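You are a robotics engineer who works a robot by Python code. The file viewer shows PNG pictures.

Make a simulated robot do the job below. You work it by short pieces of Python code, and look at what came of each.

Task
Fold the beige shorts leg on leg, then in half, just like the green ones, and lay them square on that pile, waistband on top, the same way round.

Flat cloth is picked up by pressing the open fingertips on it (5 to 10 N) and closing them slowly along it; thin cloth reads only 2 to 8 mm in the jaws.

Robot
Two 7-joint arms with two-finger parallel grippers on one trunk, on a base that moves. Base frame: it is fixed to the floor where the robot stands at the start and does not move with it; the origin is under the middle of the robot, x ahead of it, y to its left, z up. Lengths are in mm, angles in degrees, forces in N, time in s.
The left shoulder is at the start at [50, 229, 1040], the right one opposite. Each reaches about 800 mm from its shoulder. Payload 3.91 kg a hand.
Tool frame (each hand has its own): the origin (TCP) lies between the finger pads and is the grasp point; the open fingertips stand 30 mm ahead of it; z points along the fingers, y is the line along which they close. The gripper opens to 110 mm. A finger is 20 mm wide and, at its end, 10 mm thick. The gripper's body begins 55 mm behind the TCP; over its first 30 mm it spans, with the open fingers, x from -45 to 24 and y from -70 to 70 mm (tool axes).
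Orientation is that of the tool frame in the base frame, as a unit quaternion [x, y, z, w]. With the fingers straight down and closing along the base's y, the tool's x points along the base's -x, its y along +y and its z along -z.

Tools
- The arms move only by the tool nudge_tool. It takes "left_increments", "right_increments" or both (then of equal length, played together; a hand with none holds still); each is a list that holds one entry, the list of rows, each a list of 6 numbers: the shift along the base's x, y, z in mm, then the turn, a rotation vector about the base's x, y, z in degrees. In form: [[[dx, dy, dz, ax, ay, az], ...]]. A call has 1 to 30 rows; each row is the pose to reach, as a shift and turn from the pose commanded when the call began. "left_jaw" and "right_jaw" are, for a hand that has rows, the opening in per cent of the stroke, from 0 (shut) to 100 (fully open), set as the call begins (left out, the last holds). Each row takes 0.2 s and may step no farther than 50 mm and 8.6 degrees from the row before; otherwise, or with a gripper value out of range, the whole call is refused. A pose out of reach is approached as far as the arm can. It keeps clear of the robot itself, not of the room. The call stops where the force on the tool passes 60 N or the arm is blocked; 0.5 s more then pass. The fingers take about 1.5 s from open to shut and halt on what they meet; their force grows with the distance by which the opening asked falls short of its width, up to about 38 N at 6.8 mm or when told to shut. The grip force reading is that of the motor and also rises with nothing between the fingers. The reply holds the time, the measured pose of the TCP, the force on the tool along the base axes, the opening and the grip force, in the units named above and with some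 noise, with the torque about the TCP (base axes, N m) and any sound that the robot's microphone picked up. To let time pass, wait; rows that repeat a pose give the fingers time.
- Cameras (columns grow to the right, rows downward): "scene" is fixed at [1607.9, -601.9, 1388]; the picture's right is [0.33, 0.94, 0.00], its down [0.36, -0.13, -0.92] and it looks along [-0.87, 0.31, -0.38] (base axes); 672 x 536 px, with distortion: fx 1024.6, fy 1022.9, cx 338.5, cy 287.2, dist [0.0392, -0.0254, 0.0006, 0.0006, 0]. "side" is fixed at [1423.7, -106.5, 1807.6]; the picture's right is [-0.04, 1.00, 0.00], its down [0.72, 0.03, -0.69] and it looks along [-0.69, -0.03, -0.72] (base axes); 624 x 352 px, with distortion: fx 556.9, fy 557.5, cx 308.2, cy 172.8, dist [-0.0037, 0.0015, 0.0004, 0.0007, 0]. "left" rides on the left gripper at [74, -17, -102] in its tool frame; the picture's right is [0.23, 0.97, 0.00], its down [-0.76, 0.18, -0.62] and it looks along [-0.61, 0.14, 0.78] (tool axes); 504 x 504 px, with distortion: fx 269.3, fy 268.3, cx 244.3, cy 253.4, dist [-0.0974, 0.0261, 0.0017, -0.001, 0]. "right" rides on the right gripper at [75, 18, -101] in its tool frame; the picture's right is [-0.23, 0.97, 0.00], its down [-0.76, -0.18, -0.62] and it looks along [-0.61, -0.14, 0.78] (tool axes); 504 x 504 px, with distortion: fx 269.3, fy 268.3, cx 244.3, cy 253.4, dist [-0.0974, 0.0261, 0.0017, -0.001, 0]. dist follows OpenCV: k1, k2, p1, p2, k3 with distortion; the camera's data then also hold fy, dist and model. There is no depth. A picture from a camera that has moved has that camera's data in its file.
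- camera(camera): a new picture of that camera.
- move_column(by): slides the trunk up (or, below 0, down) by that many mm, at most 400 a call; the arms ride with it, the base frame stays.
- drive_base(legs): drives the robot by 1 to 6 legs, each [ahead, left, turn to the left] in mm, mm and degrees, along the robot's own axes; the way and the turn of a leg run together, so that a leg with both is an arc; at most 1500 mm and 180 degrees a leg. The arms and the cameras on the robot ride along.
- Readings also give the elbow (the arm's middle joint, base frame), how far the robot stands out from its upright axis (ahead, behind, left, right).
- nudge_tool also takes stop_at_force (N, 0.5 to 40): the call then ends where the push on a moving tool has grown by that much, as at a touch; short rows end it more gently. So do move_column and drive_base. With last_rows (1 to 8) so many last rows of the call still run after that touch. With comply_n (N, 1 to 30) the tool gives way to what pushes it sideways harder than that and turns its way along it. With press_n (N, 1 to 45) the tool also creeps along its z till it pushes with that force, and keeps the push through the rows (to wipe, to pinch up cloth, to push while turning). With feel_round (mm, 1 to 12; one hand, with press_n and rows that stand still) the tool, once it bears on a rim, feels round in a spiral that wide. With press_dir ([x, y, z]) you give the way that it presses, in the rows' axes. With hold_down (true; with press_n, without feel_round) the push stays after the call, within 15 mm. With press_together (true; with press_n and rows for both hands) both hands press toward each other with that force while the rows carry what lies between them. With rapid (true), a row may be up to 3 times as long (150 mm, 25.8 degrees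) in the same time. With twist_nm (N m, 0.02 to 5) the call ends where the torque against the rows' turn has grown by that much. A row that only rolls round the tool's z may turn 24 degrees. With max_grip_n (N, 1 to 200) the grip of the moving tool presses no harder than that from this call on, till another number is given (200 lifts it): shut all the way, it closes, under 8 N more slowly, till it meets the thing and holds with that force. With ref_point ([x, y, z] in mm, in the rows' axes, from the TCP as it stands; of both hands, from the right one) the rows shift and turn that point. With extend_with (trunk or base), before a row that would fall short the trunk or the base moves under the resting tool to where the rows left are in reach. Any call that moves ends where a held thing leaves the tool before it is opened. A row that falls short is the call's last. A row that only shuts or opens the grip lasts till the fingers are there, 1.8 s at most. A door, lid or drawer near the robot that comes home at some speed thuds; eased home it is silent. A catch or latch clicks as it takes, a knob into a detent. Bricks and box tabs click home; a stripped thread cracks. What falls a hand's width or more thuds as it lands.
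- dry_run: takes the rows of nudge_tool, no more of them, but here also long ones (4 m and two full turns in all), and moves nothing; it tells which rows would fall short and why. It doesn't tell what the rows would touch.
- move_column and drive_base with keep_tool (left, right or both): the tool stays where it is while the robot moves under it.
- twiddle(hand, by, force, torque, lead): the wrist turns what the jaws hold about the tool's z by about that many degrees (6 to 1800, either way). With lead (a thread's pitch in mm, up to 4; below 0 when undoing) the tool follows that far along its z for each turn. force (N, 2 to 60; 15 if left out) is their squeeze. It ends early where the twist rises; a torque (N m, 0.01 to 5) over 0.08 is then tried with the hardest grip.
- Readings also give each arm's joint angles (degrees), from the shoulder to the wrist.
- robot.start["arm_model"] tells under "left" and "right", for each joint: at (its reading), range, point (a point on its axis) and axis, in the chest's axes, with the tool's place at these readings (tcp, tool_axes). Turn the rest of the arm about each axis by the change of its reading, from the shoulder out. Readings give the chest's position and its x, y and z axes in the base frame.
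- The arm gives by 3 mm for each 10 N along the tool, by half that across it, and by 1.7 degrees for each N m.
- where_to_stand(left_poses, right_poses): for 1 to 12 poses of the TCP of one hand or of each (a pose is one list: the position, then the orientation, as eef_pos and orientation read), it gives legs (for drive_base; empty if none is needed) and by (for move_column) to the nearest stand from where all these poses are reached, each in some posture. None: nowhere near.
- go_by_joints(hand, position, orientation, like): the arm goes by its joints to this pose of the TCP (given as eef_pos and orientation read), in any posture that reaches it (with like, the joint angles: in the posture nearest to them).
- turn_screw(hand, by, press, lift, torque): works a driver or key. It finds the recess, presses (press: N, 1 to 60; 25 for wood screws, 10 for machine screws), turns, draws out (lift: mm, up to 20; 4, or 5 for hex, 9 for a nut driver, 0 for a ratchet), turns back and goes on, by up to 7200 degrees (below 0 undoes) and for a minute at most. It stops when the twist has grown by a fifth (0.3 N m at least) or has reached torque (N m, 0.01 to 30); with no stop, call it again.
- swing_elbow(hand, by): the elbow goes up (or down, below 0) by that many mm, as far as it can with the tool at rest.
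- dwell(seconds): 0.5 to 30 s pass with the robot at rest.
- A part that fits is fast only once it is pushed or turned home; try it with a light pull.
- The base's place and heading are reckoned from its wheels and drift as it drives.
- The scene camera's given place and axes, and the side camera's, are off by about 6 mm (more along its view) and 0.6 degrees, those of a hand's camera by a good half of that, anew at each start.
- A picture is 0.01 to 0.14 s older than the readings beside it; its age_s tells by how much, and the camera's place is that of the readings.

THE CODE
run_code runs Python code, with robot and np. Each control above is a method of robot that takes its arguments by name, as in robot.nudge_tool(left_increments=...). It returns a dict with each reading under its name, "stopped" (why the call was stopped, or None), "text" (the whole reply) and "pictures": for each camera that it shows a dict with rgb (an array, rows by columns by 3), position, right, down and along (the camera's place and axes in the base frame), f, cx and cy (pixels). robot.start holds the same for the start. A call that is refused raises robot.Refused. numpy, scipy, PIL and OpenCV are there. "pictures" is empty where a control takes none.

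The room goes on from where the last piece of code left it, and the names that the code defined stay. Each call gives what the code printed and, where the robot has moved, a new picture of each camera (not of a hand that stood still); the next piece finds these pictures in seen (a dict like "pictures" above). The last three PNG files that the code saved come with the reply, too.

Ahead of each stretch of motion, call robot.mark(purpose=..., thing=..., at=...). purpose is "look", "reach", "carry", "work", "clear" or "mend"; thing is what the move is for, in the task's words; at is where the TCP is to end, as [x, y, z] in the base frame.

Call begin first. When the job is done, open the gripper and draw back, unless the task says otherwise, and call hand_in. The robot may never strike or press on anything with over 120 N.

Request:
begin()

```text
The code runs in /workdir/runs/start0.
time: 0.0
left_eef_pos: [353.2, 24.5, 1139.7]
left_orientation: [-0.005, 1.0, -0.001, -0.001]
left_ft_force: [0.0, 0.0, 0.0]
left_ft_torque: [0.0, 0.0, 0.0]
left_finger_gap: 110.1
left_gripper_force: 0.2
left_joint angles: [140.5, 16.6, -99.0, 88.0, -42.0, 98.3, -108.5]
left_elbow: [245.1, 299.1, 1272.1]
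right_eef_pos: [372.2, -329.2, 1085.6]
right_orientation: [-0.001, 1.0, 0.002, -0.003]
right_ft_force: [0.0, 0.0, 0.0]
right_ft_torque: [0.0, 0.0, 0.0]
right_finger_gap: 110.1
right_gripper_force: 0.0
right_joint angles: [-12.6, 127.8, 33.6, 102.7, -49.9, 96.3, -149.6]
right_elbow: [110.0, -467.2, 1230.1]
trunk travel left (down, up): [-260.0, 243.0]
robot x, y, heading: [-2.4, -0.8, -0.0]
stands out: [420.0, 300.0, 360.0, 540.0]
chest position: [0.0, 0.1, 1040.2]
chest axes: [[1.0, 0.0, 0.0], [0.0, 1.0, 0.0], [0.0, 0.0, 1.0]]
at 0 s; pictures: scene, right, left, side
```

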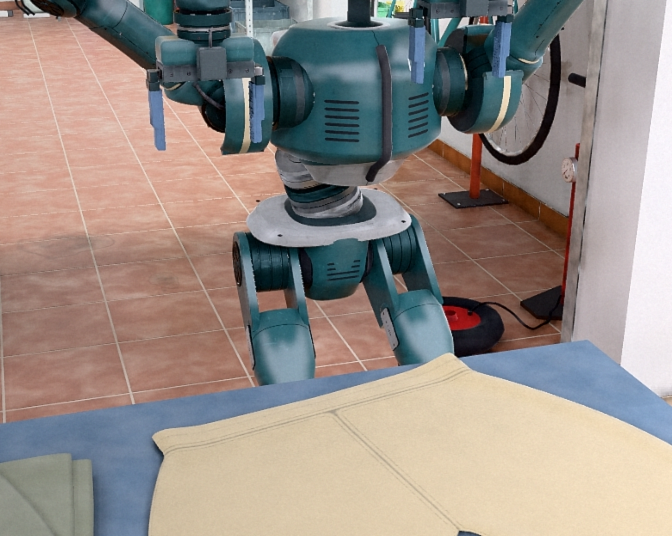

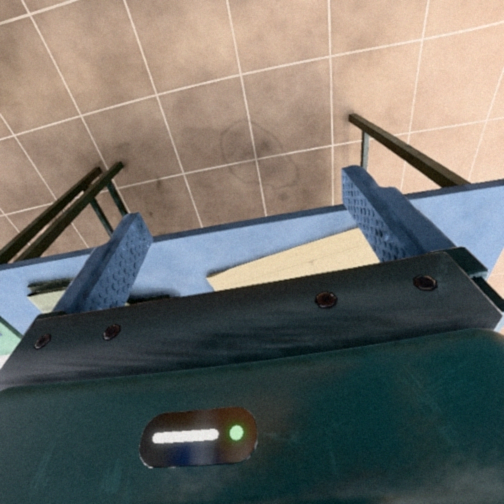

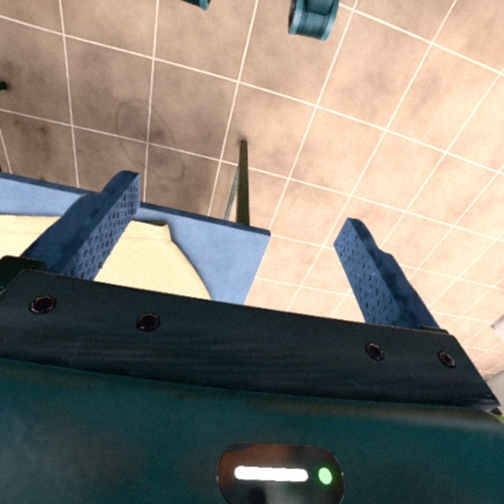

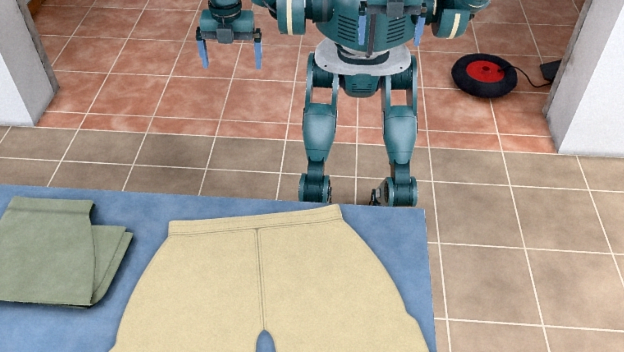

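```python
import cv2, os
from PIL import Image
print(robot.start.keys())
P=robot.start['pictures']
for k,v in P.items():
    print(k,{a:(b if a!='rgb' else b.shape) for a,b in v.items()})
print(robot.start['arm_model'])
def sv(img,name,s=2,crop=None):
    if crop: img=img[crop[1]:crop[3],crop[0]:crop[2]]
    im=cv2.resize(img,None,fx=s,fy=s,interpolation=cv2.INTER_CUBIC)
    Image.fromarray(im).save(name)
sv(P['side']['rgb'],'side.png',3)
sv(P['scene']['rgb'],'scene.png',2)
print(os.getcwd())
```

```text
dict_keys(['stopped', 'text', 'time', 'left_eef_pos', 'left_orientation', 'left_ft_force', 'left_ft_torque', 'left_finger_gap', 'left_gripper_force', 'left_joint angles', 'left_elbow', 'right_eef_pos', 'right_orientation', 'right_ft_force', 'right_ft_torque', 'right_finger_gap', 'right_gripper_force', 'right_joint angles', 'right_elbow', 'trunk travel left (down, up)', 'robot x, y, heading', 'stands out', 'chest position', 'chest axes', 'pictures', 'arm_model'])
scene {'position': array([1607.9, -601.9, 1388. ]), 'right': array([0.3344, 0.9424, 0.    ]), 'down': array([ 0.3597, -0.1276, -0.9243]), 'along': array([-0.8711,  0.3091, -0.3817]), 'f': 1024.6, 'cx': 338.5, 'cy': 287.2, 'fy': 1022.9, 'dist': array([ 0.0392, -0.0254,  0.0006,  0.0006,  0.    ]), 'model': 'radial', 'age_s': 0.094, 'rgb': (536, 672, 3)}
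right {'position': array([ 297.7, -312.8, 1185.9]), 'right': array([0.2249, 0.9744, 0.0015]), 'down': array([ 0.7657, -0.1777,  0.6183]), 'along': array([ 0.6027, -0.1378, -0.786 ]), 'f': 269.3, 'cx': 244.3, 'cy': 253.4, 'fy': 268.3, 'dist': array([-0.0974,  0.0261,  0.0017, -0.001 ,  0.    ]), 'model': 'radial', 'age_s': 0.077, 'rgb': (504, 504, 3)}
left {'position': array([ 279.9,    7.2, 1242.3]), 'right': array([-2.353e-01,  9.719e-01, -9.000e-04]), 'down': array([0.7619, 0.185 , 0.6206]), 'along': array([ 0.6033,  0.1454, -0.7841]), 'f': 269.3, 'cx': 244.3, 'cy': 253.4, 'fy': 268.3, 'dist': array([-0.0974,  0.0261,  0.0017, -0.001 ,  0.    ]), 'model': 'radial', 'age_s': 0.077, 'rgb': (504, 504, 3)}
side {'position': array([1423.7, -106.5, 1807.6]), 'right': array([-0.0414,  0.9991,  0.    ]), 'down': array([ 0.7197,  0.0298, -0.6937]), 'along': array([-0.6931, -0.0287, -0.7203]), 'f': 556.9, 'cx': 308.2, 'cy': 172.8, 'fy': 557.5, 'dist': array([-0.0037,  0.0015,  0.0004,  0.0007,  0.    ]), 'model': 'radial', 'age_s': 0.074, 'rgb': (352, 624, 3)}
{'left': {'at': [140.45, 16.65, -98.99, 87.98, -41.96, 98.31, -108.51], 'range': [[-66.0, 170.0], [-23.0, 147.0], [-147.0, 147.0], [2.0, 144.0], [-164.0, 164.0], [-115.0, 115.0], [-172.0, 172.0]], 'point': [[50.0, 164.6, 0.0], [50.0, 229.0, 0.0], [106.7, 255.6, 68.7], [245.1, 298.9, 231.4], [288.0, 215.5, 260.0], [353.7, 24.6, 289.5], [353.6, 24.5, 234.5]], 'axis': [[0.0, -1.0, 0.0], [-0.7711, 0.0, 0.6367], [-0.61, -0.2865, -0.7388], [0.7331, 0.1496, -0.6634], [-0.3219, 0.9356, -0.1447], [0.9457, 0.325, -0.0025], [0.0023, 0.001, 1.0]], 'slides': [False, False, False, False, False, False, False], 'tcp': [353.2, 24.4, 99.5], 'tool_axes': [[-1.0, -0.0079, 0.0023], [-0.0079, 1.0, -0.001], [-0.0023, -0.001, -1.0]]}, 'right': {'at':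 [-12.6, 127.75, 33.61, 102.7, -49.86, 96.35, -149.58], 'range': [[-66.0, 170.0], [-23.0, 147.0], [-147.0, 147.0], [2.0, 144.0], [-164.0, 164.0], [-115.0, 115.0], [-172.0, 172.0]], 'point': [[50.0, -164.6, 0.0], [50.0, -229.0, 0.0], [62.4, -302.5, 55.6], [109.6, -467.3, 190.1], [198.4, -432.8, 213.2], [373.2, -329.9, 235.3], [372.9, -329.8, 180.3]], 'axis': [[0.0, -1.0, 0.0], [-0.9759, 0.0, 0.2182], [0.1336, -0.7907, 0.5975], [-0.3965, 0.5099, 0.7634], [0.8567, 0.5045, 0.108], [-0.5079, 0.8614, 0.0053], [-0.0049, 0.0032, -1.0]], 'slides': [False, False, False, False, False, False, False], 'tcp': [372.2, -329.3, 45.3], 'tool_axes': [[-1.0, -0.0019, 0.0049], [-0.0018, 1.0, 0.0032], [-0.0049, 0.0032, -1.0]]}}
/workdir/runs/start0
at 0 s; pictures: side.png, scene.png
```

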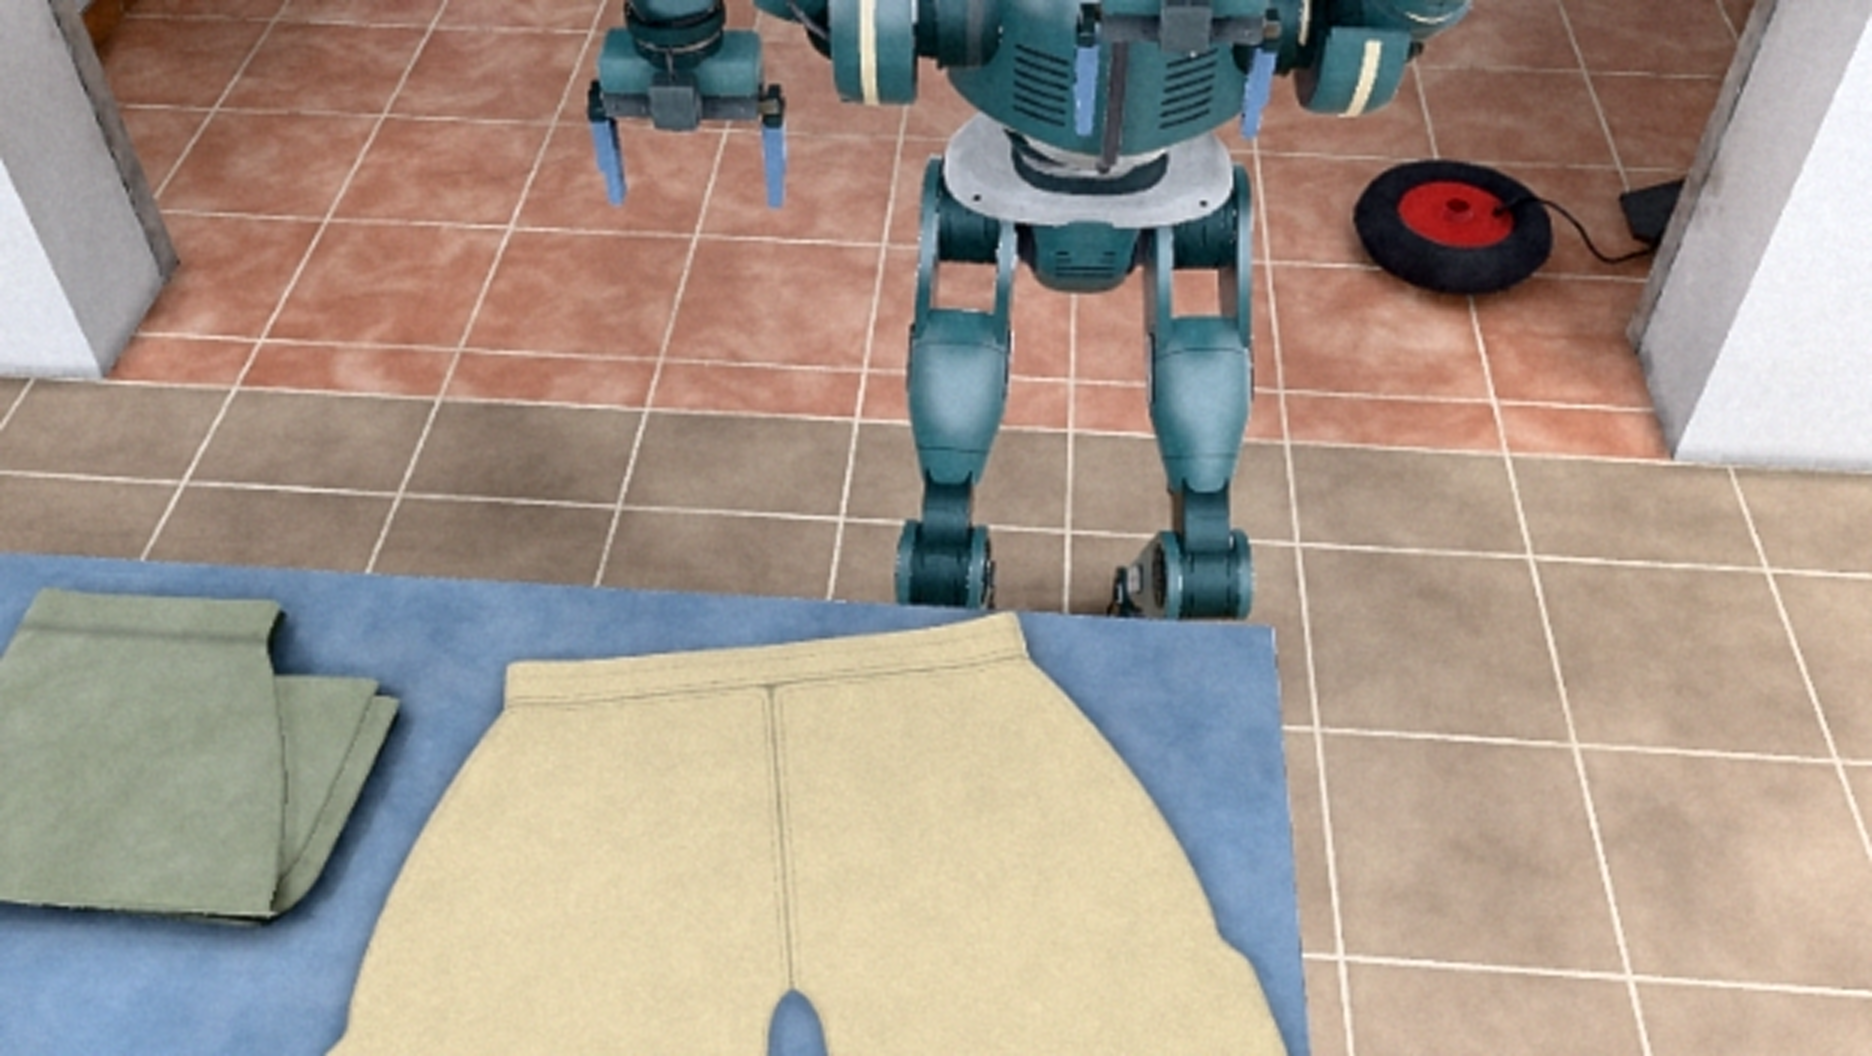

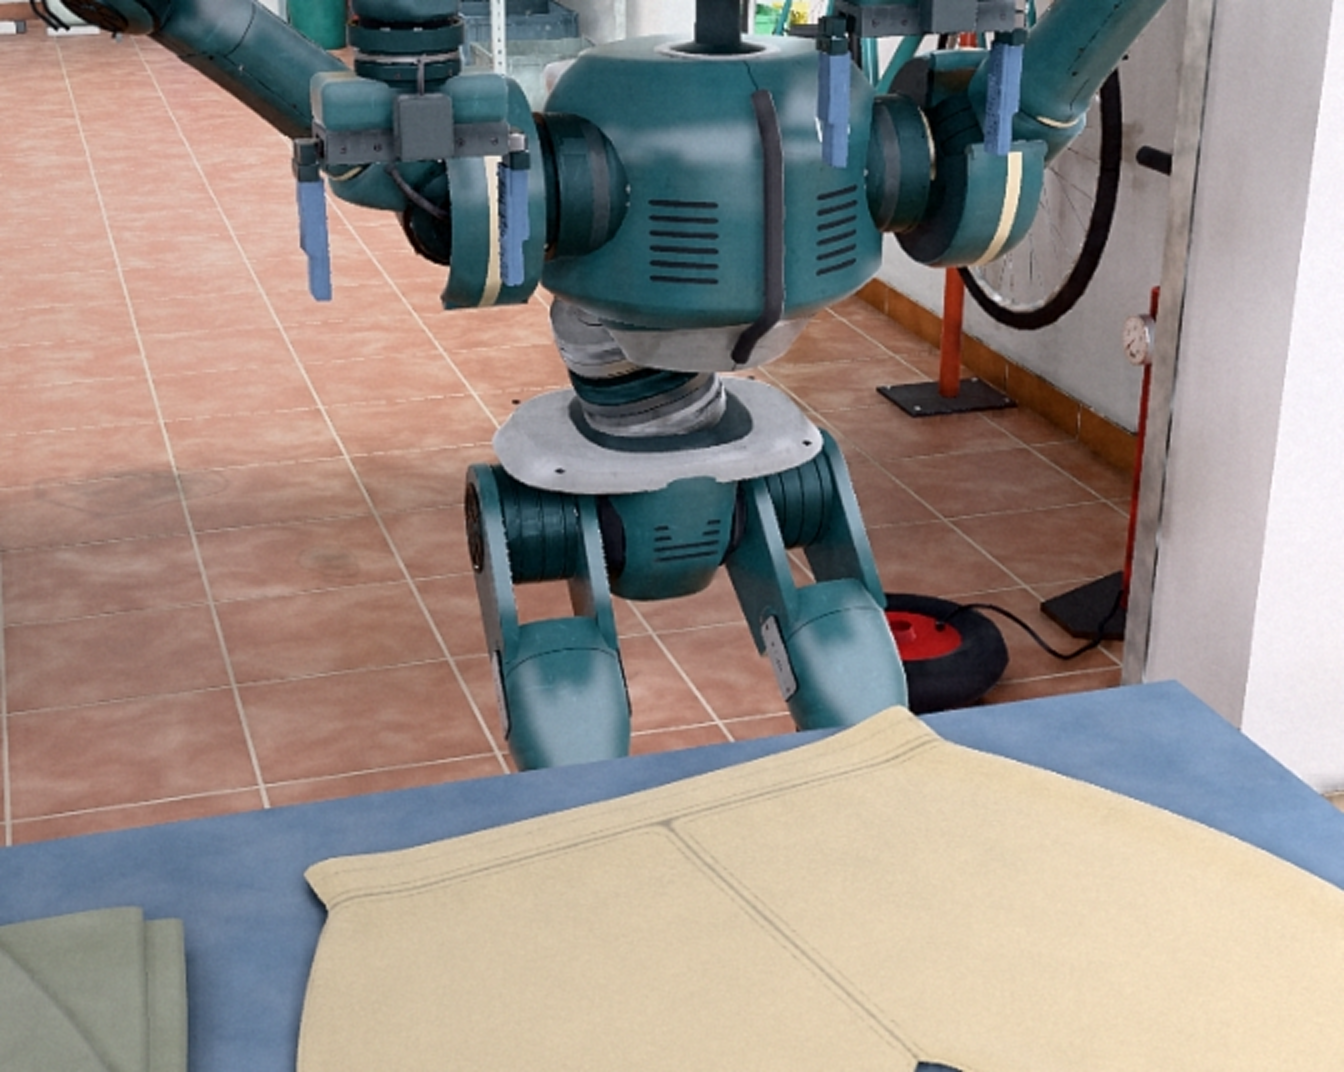

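```python
def Kof(c): return np.array([[c['f'],0,c['cx']],[0,c.get('fy',c['f']),c['cy']],[0,0,1.]])
def Rof(c): return np.array([c['right'],c['down'],c['along']],float)
def ray(c,uv):
    p=cv2.undistortPoints(np.array([[uv]],float),Kof(c),np.array(c['dist'],float))[0,0]
    d=Rof(c).T@np.array([p[0],p[1],1.]); return np.array(c['position'],float),d/np.linalg.norm(d)
def onz(c,uv,z):
    o,d=ray(c,uv); return o+d*(z-o[2])/d[2]
def proj(c,X):
    X=np.atleast_2d(np.array(X,float)); Y=(X-np.array(c['position']))@Rof(c).T
    return cv2.projectPoints(Y,np.zeros(3),np.zeros(3),Kof(c),np.array(c['dist'],float))[0][:,0]
def tri(*obs):
    A=np.zeros((3,3));b=np.zeros(3);rs=[]
    for c,uv in obs:
        o,d=ray(c,uv);M=np.eye(3)-np.outer(d,d);A+=M;b+=M@o;rs.append((M,o))
    X=np.linalg.solve(A,b); return X.round(1),[round(float(np.linalg.norm(M@(X-o))),1) for M,o in rs]
S=P['side'];C=P['scene']
s3=lambda x,y:((x+.5)/3-.5,(y+.5)/3-.5)
s2=lambda x,y:((x+.5)/2-.5,(y+.5)/2-.5)
print('table corner',tri((S,s3(1273,627)),(C,s2(1176,680))))
print('table corner',tri((S,s3(1273,627)),(C,s2(1176,680)),(P['left'],(270,233))))
print('waist L',tri((S,s3(1015,612)),(C,s2(902,706))))
print('waist R',tri((S,s3(508,663)),(C,s2(304,873))))
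print('seam',tri((S,s3(770,687)),(C,s2(668,823))))
print('crotch',tri((S,s3(793,989)),(C,s2(919,1062))))
print('green c1',tri((S,s3(377,680)),(C,s2(141,907))))
print('green c2',tri((S,s3(399,698)),(C,s2(183,920))))
def topview(c,z,x0=250,x1=1250,y0=-1100,y1=300,s=1.0):
    # picture as seen by robot: up=+x, right=-y
    xs=np.arange(x1,x0,-1/s); ys=np.arange(y1,y0,-1/s)
    X,Y=np.meshgrid(xs,ys,indexing='ij')
    pts=np.stack([X.ravel(),Y.ravel(),np.full(X.size,z)],1)
    Yc=(pts-np.array(c['position']))@Rof(c).T
    x=Yc[:,0]/Yc[:,2];y=Yc[:,1]/Yc[:,2];r2=x*x+y*y
    k1,k2,p1,p2,k3=c['dist']
    rad=1+k1*r2+k2*r2*r2+k3*r2**3
    xd=x*rad+2*p1*x*y+p2*(r2+2*x*x); yd=y*rad+p1*(r2+2*y*y)+2*p2*x*y
    u=c['f']*xd+c['cx'];v=c.get('fy',c['f'])*yd+c['cy']
    bad=(Yc[:,2]<=0)|(r2>3.5)
    u[bad]=-10;v[bad]=-10
    im=cv2.remap(c['rgb'],u.reshape(X.shape).astype(np.float32),v.reshape(X.shape).astype(np.float32),cv2.INTER_CUBIC)
    im=np.ascontiguousarray(im)
    ov=im.copy()
    for gx in range(int(np.ceil(x0/100))*100,int(x1),100):
        r=int(round((x1-gx)*s)); cv2.line(ov,(0,r),(im.shape[1],r),(255,0,0),1); cv2.putText(im,str(gx),(2,r-3),0,0.5,(255,0,0),1);cv2.putText(ov,str(gx),(2,r-3),0,0.5,(255,0,0),1)
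    for gy in range(int(np.ceil(y0/100))*100,int(y1),100):
        r=int(round((y1-gy)*s)); cv2.line(ov,(r,0),(r,im.shape[0]),(255,0,0),1); cv2.putText(im,str(gy),(r+2,14),0,0.5,(255,0,0),1);cv2.putText(ov,str(gy),(r+2,14),0,0.5,(255,0,0),1)
    return cv2.addWeighted(im,0.7,ov,0.3,0)
```

```text
table corner (array([553. , 129.8, 797.5]), [5.0, 5.0])
table corner (array([557.1, 127.3, 800.7]), [5.5, 5.0, 1.1])
waist L (array([560.5, -75.3, 814.7]), [5.3, 5.3])
waist R (array([ 622. , -465.1,  805.8]), [4.5, 4.5])
seam (array([ 638., -260.,  807.]), [4.1, 4.1])
crotch (array([ 882.7, -219.2,  799.8]), [4.4, 4.4])
green c1 (array([ 656.1, -554. ,  822.7]), [4.3, 4.3])
green c2 (array([ 669. , -534.7,  818.5]), [4.2, 4.2])
at 0 s; pictures: none, as the robot has not moved
```

```python
Image.fromarray(topview(S,805,450,1150,-950,250,1.3)).save('t1.png')
Image.fromarray(topview(C,805,450,1150,-950,250,1.3)).save('t2.png')
sv(S['rgb'],'g.png',7,(0,175,170,335))
```

```text
at 0 s; pictures: t1.png, t2.png, g.png
```

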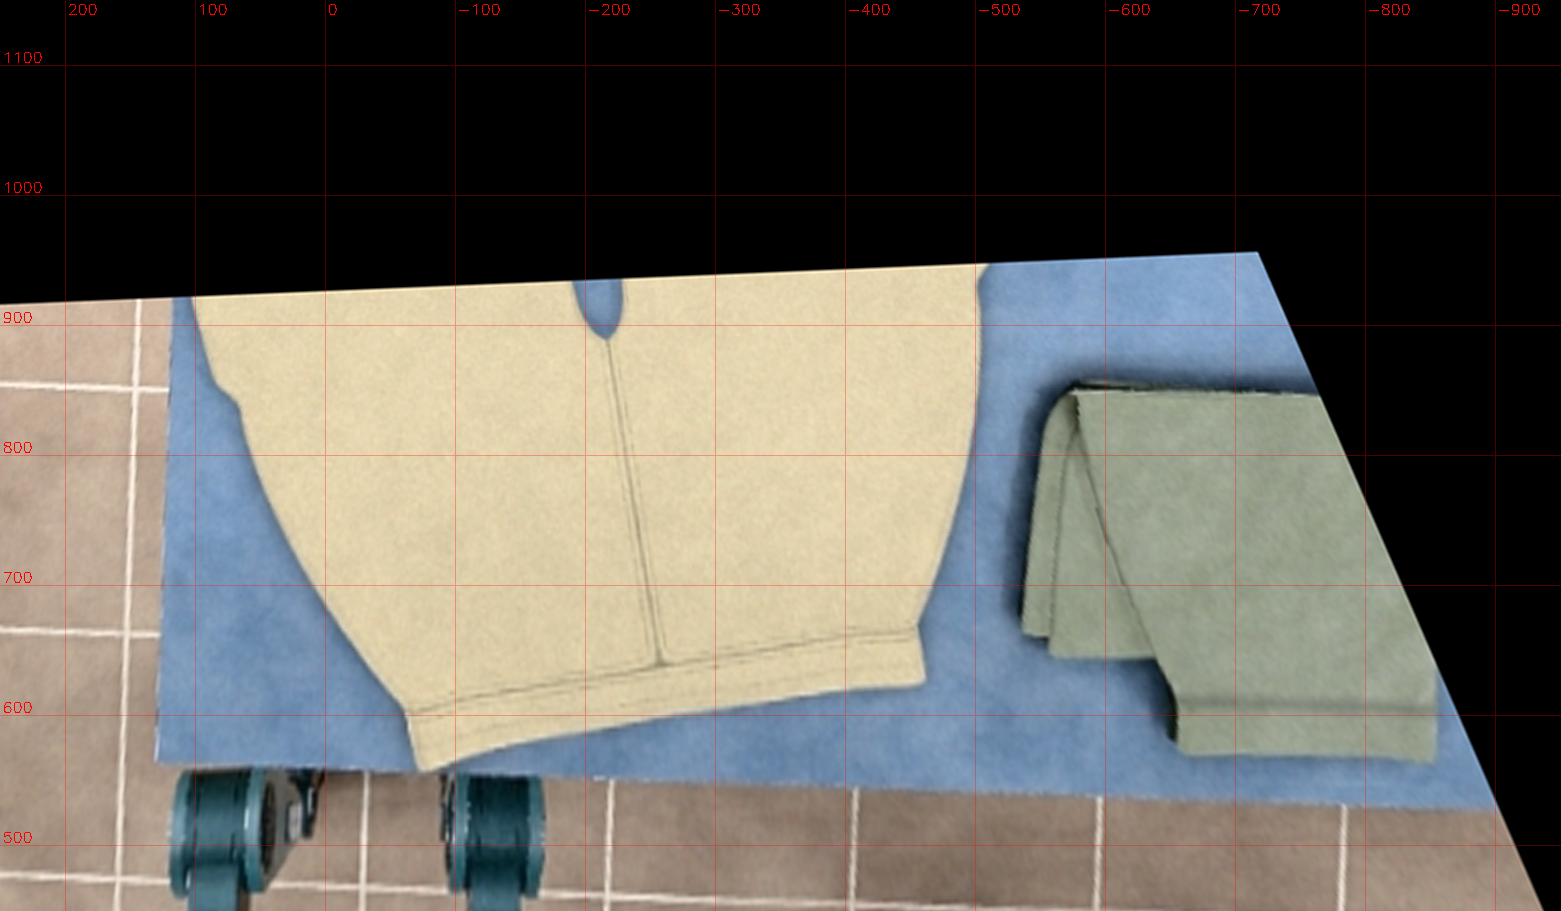

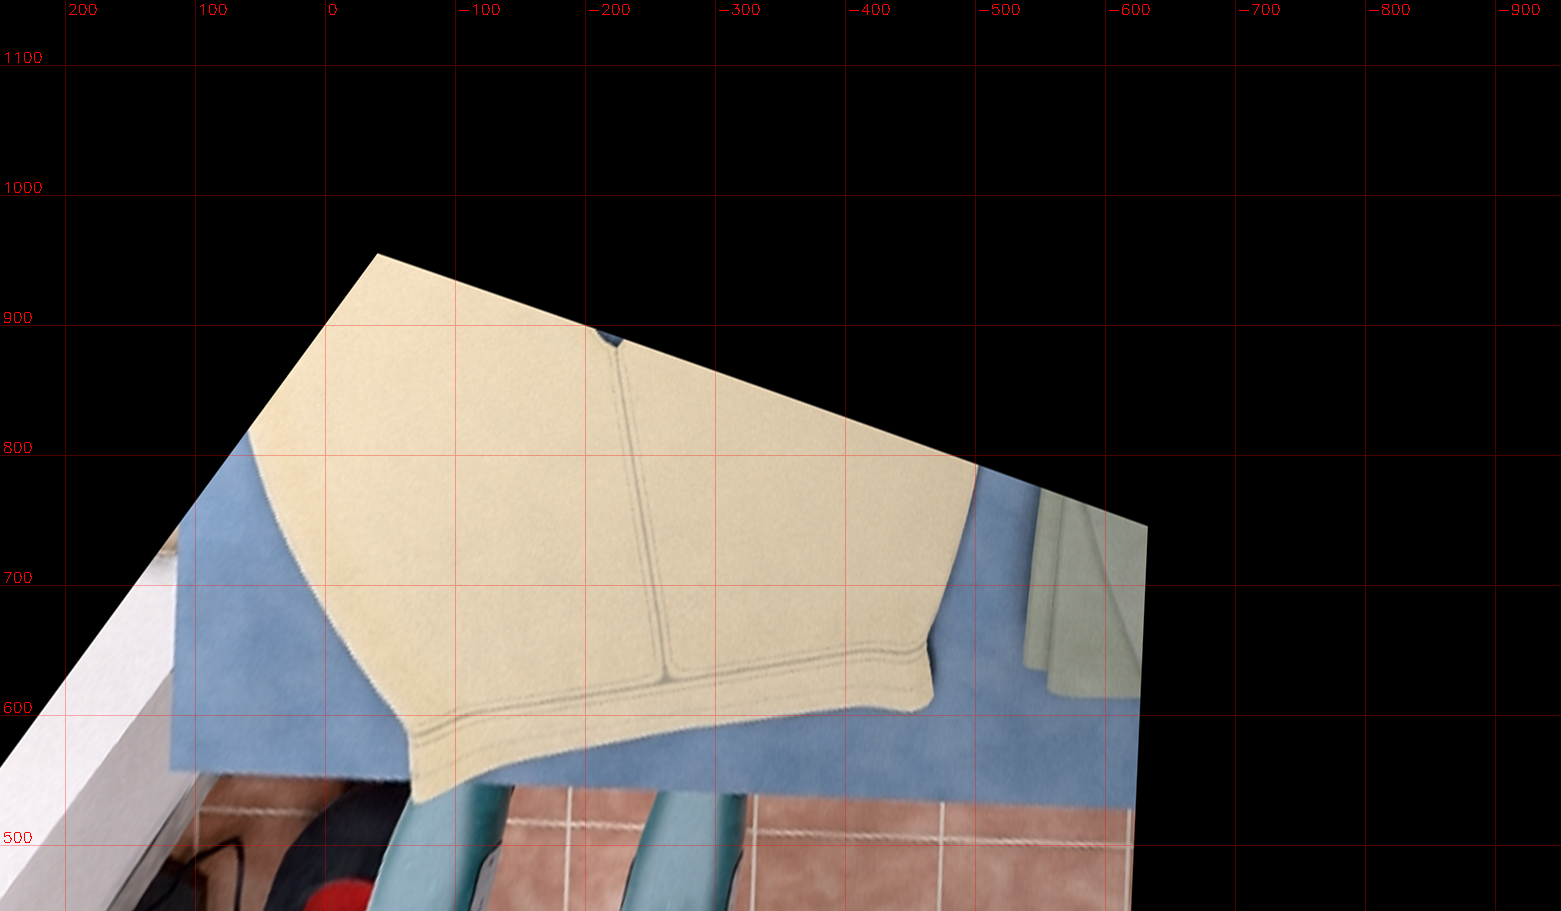

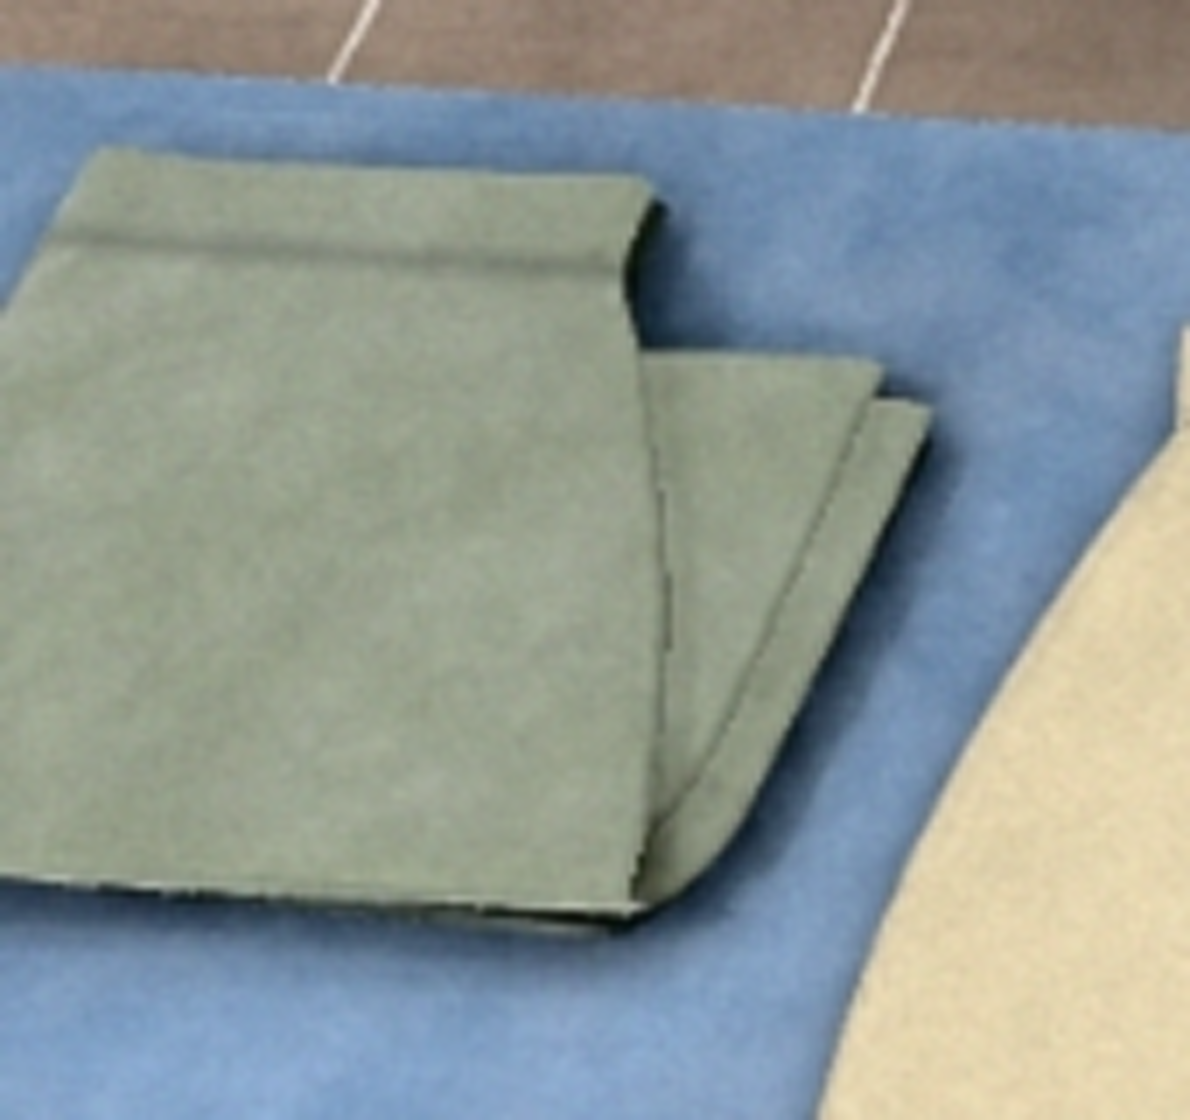

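```python
print('plate screw R',tri((S,s3(976,198)),(C,s2(560,470))))
print('plate screw L',tri((S,s3(1203,204)),(C,s2(807,442))))
print('plate front mid',tri((S,s3(1090,224)),(C,s2(707,481))))
print('handle bottom',tri((S,s3(1106,168)),(C,s2(740,360))))
print('handle mid',tri((S,s3(1115,100)),(C,s2(776,270))))
print('knee R seam',tri((S,s3(958,345)),(C,s2(562,650))))
print('knee L seam',tri((S,s3(1202,350)),(C,s2(845,610))))
print('pelvis vent',tri((S,s3(1080,265)),(C,s2(688,545))))
print('R finger1',tri((S,s3(617,204)),(C,s2(322,299))))
print('R finger2',tri((S,s3(777,207)),(C,s2(514,284))))
print('L finger1',tri((S,s3(1083,135)),(C,s2(838,166))))
print('L finger2',tri((S,s3(1250,137)),(C,s2(997,154))))
for z in (0,50,100,150,200): print(z,onz(S,s3(945,600),z),onz(P['left'],(313,35),z),onz(P['left'],(200,8),z))
from scipy.spatial.transform import Rotation as Rot, Slerp
R0=Rot.from_quat([0,1,0,0])
def ori(yaw=0,tilt=0,roll=0):
    # yaw about base z, tilt: fingers lean forward, roll about heading axis
    return Rot.from_euler('z',yaw,degrees=True)*Rot.from_euler('x',roll,degrees=True)*Rot.from_euler('y',-tilt,degrees=True)*R0
print(ori(0,30).as_matrix())
def pose(p,R): return list(map(float,p))+list(map(float,R.as_quat()))
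print(robot.where_to_stand(left_poses=[pose([1080,-500,830],ori(0,30))],right_poses=[pose([640,-450,830],ori(0,0))])['text'])
sv(P['left']['rgb'],'l.png',2);sv(P['right']['rgb'],'r.png',2)
```

```text
plate screw R (array([ -53.5, -118.5,  772. ]), [6.4, 6.4])
plate screw L (array([-54.2, 121.2, 771. ]), [6.5, 6.5])
plate front mid (array([-21.2,   5.4, 761. ]), [1.2, 1.2])
handle bottom (array([ 68.1,   5.3, 895.7]), [6.4, 6.4])
handle mid (array([110.2,  10.9, 988. ]), [3.1, 3.1])
knee R seam (array([   6.2, -135.5,  621.7]), [9.0, 9.0])
knee L seam (array([ 15.1, 132.9, 627.9]), [5.2, 5.2])
pelvis vent (array([-48.9,  -0.9, 688. ]), [3.3, 3.3])
R finger1 (array([ 371.5, -391. , 1058. ]), [6.3, 6.3])
R finger2 (array([ 368.9, -268.1, 1056.8]), [6.0, 6.0])
L finger1 (array([ 349.9,  -37.2, 1113.9]), [5.1, 5.1])
L finger2 (array([ 343. ,   86.5, 1111.9]), [6.3, 6.3])
0 [-156.48116875 -144.06749947    0.        ] [160.94197283 241.59216754   0.        ] [ 182.37350273 -178.96867797    0.        ]
50 [-112.77179808 -143.02834536   50.        ] [165.72978685 232.15836864  50.        ] [ 186.29874209 -171.47577457   50.        ]
100 [ -69.0624274  -141.98919124  100.        ] [170.51760087 222.72456973 100.        ] [ 190.22398146 -163.98287116  100.        ]
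150 [ -25.35305672 -140.95003713  150.        ] [175.30541489 213.29077083 150.        ] [ 194.14922082 -156.48996776  150.        ]
200 [  18.35631396 -139.91088302  200.        ] [180.09322891 203.85697193 200.        ] [ 198.07446019 -148.99706435  200.        ]
[[-0.8660254  0.         0.5      ]
 [ 0.         1.         0.       ]
 [-0.5        0.        -0.8660254]]
legs: [[375.0, -525.0, 0.0], [0.0, 0.0, -15.0]]
by: 0.0
at 0 s; pictures: scene, side, l.png, r.png
```

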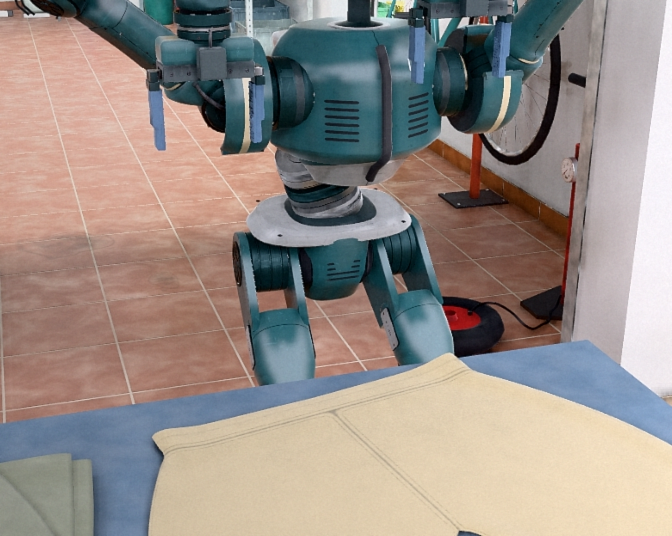

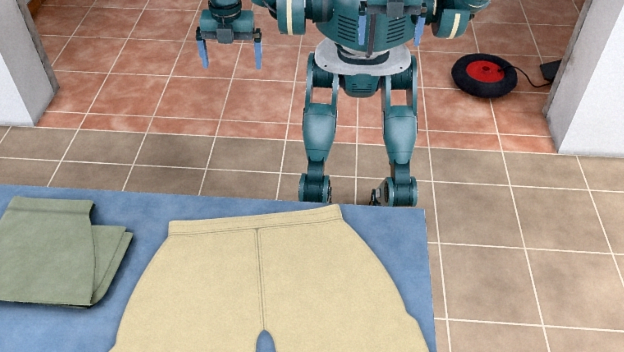

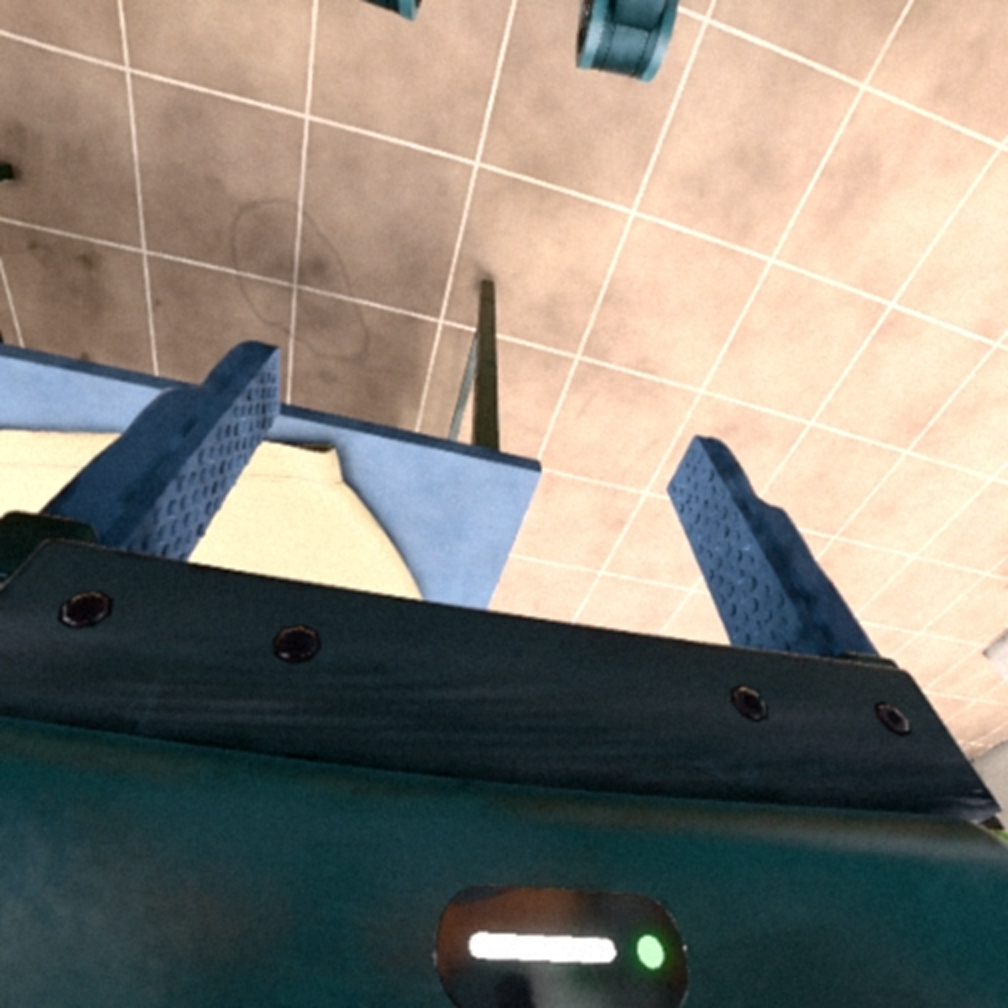

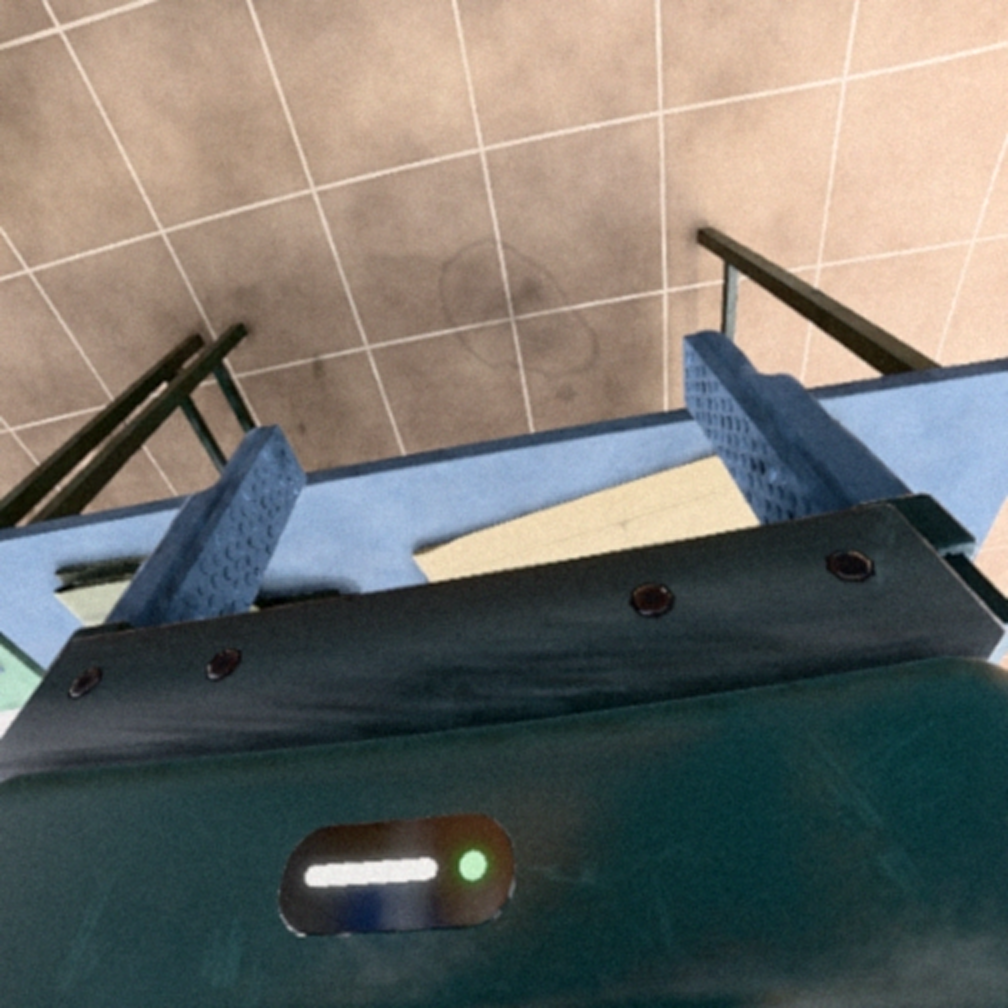

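```python
Lc=P['left'];Rc=P['right']
print('leg foot',onz(Lc,s2(487,283),0),onz(Rc,s2(703,236),0))
print('leg foot far right',onz(Rc,s2(243,328),0),onz(Rc,s2(197,340),0))
print('knee L',tri((S,s3(1203,600)),(Lc,s2(620,60))))
print('knee L outer',tri((S,s3(1250,590)),(Lc,s2(660,70))))
print('table edge',[onz(Lc,s2(*p),800).round() for p in [(540,470),(300,417),(10,358)]],[onz(Rc,s2(*p),800).round() for p in [(1000,372),(600,432),(320,482),(10,537)]])
print('waist L',tri((S,s3(1015,612)),(Lc,s2(335,450))))
print('waist R',tri((S,s3(508,663)),(Rc,s2(416,555))))
print('green waist R',tri((S,s3(42,590)),(Rc,s2(57,593))))
print('table corner',tri((S,s3(1273,627)),(Lc,s2(540,470))))
sv(S['rgb'],'g.png',8,(280,130,440,230))
```

```text
leg foot [611.11132083  81.71506182   0.        ] [608.66899867  71.28439474   0.        ]
leg foot far right [ 5.73334190e+02 -9.47516834e+02 -2.27373675e-13] [  571.43838072 -1067.26445087     0.        ]
knee L (array([192.4, 151. , 412.8]), [1.0, 1.0])
knee L outer (array([190.9, 199.7, 430. ]), [0.2, 0.2])
table edge [array([562., 127., 800.]), array([ 557., -108.,  800.]), array([ 553., -376.,  800.])] [array([550.,  58., 800.]), array([ 537., -273.,  800.]), array([ 532., -520.,  800.]), array([ 520., -864.,  800.])]
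waist L (array([571.5, -70.9, 820.9]), [1.3, 1.3])
waist R (array([ 628.2, -460.3,  808.5]), [0.2, 0.2])
green waist R (array([ 582.9, -837.4,  824.8]), [0.6, 0.6])
table corner (array([561.7, 129.3, 801.1]), [2.2, 2.2])
at 0 s; pictures: g.png
```

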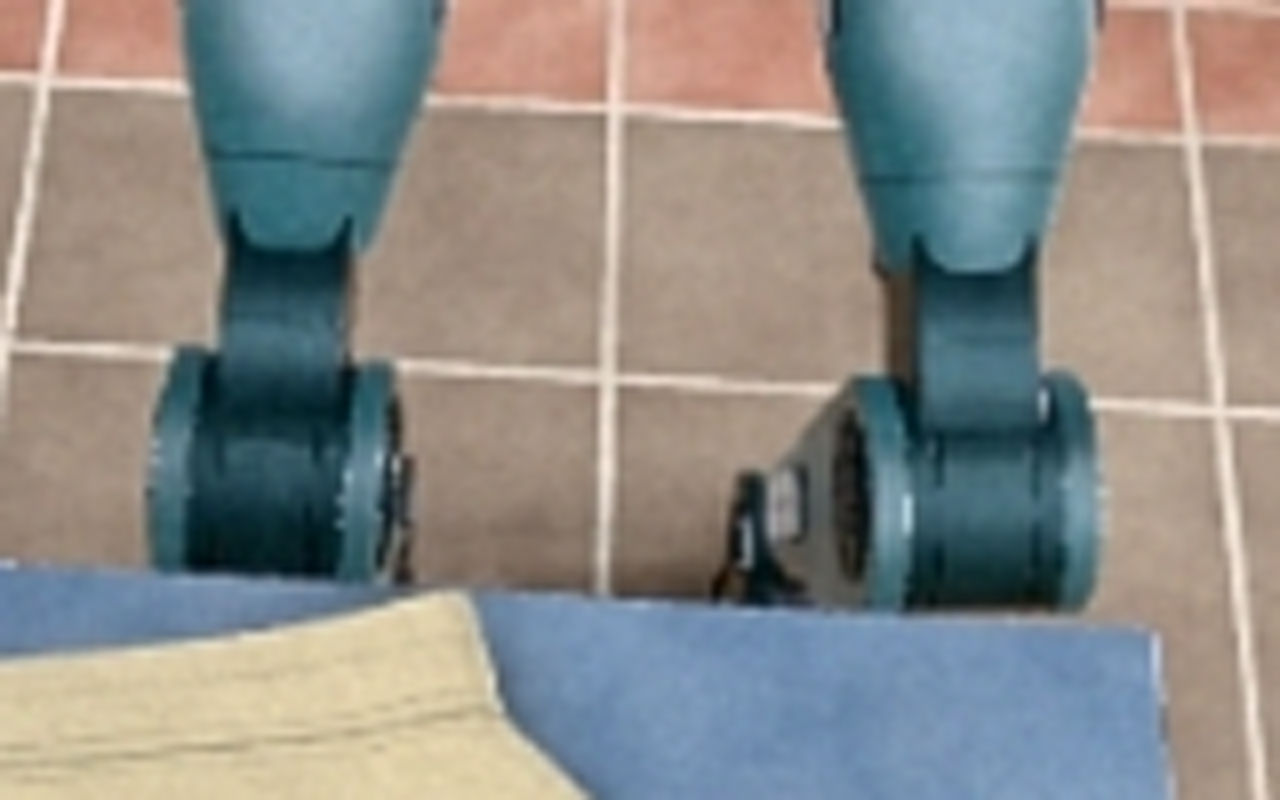

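```python
from scipy.interpolate import PchipInterpolator
last=robot.start
def cur(h,r=None):
    r=r or last
    return np.array(r[h+'_eef_pos'],float),Rot.from_quat(r[h+'_orientation'])
def tcp(tip,R): return np.array(tip,float)-30*R.as_matrix()[:,2]
def tip(h,r=None):
    p,R=cur(h,r); return p+30*R.as_matrix()[:,2]
def row(p0,R0_,p,R): return [*map(float,np.array(p)-p0),*map(float,(R*R0_.inv()).as_rotvec(degrees=True))]
def toStart(stand,p,R):
    # pose as it would be if the robot stood at 'stand', expressed for where it stands now
    x,y,h=stand; Rz=Rot.from_euler('z',-h,degrees=True)
    q=Rz.apply(np.array(p,float)-[x,y,0]); Rq=Rz*R
    x0,y0,h0=last['robot x, y, heading']; R1=Rot.from_euler('z',h0,degrees=True)
    return R1.apply(q)+[x0,y0,0],R1*Rq
def dry(stand,L=None,Rr=None):
    kw={}
    for h,ps in (('left',L),('right',Rr)):
        if ps is None: continue
        p0,Q=cur(h)
        kw[h+'_increments']=[[row(p0,Q,*(toStart(stand,tcp(t,R),R) if stand else (tcp(t,R),R))) for t,R in ps]]
    return robot.dry_run(**kw)['text']
S1=(410,-330,-20);S2_=(350,-110,-20)
print(dry(S1,[([900,-380,1050],ori(0,25)),([1075,-495,900],ori(0,30)),([1075,-495,800],ori(0,30)),([1060,-300,1030],ori(9,30,0))],
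 [([660,-520,1000],ori(9,0)),([640,-445,900],ori(9,0)),([640,-445,800],ori(9,0)),([628,-370,930],ori(9,0))]))
print(dry(S2_,[([800,-130,1080],ori(0,25)),([1000,-80,1030],ori(9,30)),([1000,120,815],ori(18,20,-35))],
 [([620,-400,1000],ori(9,0)),([590,-150,930],ori(9,-5)),([578,-85,815],ori(9,-15,-15))]))
print(ori(0,0,-35).as_matrix()[:,2])
```

```text
right hand would fall short: row 2, 3, 4 (row 2: joint 2 at its end (1 is at the shoulder); short by 102.0 mm and 0.0 degrees; no clear posture reaches the last pose from here; it does with the base -71.0 mm ahead and 71.0 to the left; it does with the tool turned by [4.0, 14.0, 0.0] degrees about the base axes; with extend_with the robot looks for a place from which the rows are in reach)
right hand would fall short: row 2, 3 (row 2: joint 2 at its end (1 is at the shoulder); short by 152.0 mm and 4.0 degrees; the last pose is in reach with the trunk moved by 100.0 mm; with extend_with the robot looks for a place from which the rows are in reach)
[ 0.         -0.57357644 -0.81915204]
at 0 s; pictures: scene, side
```

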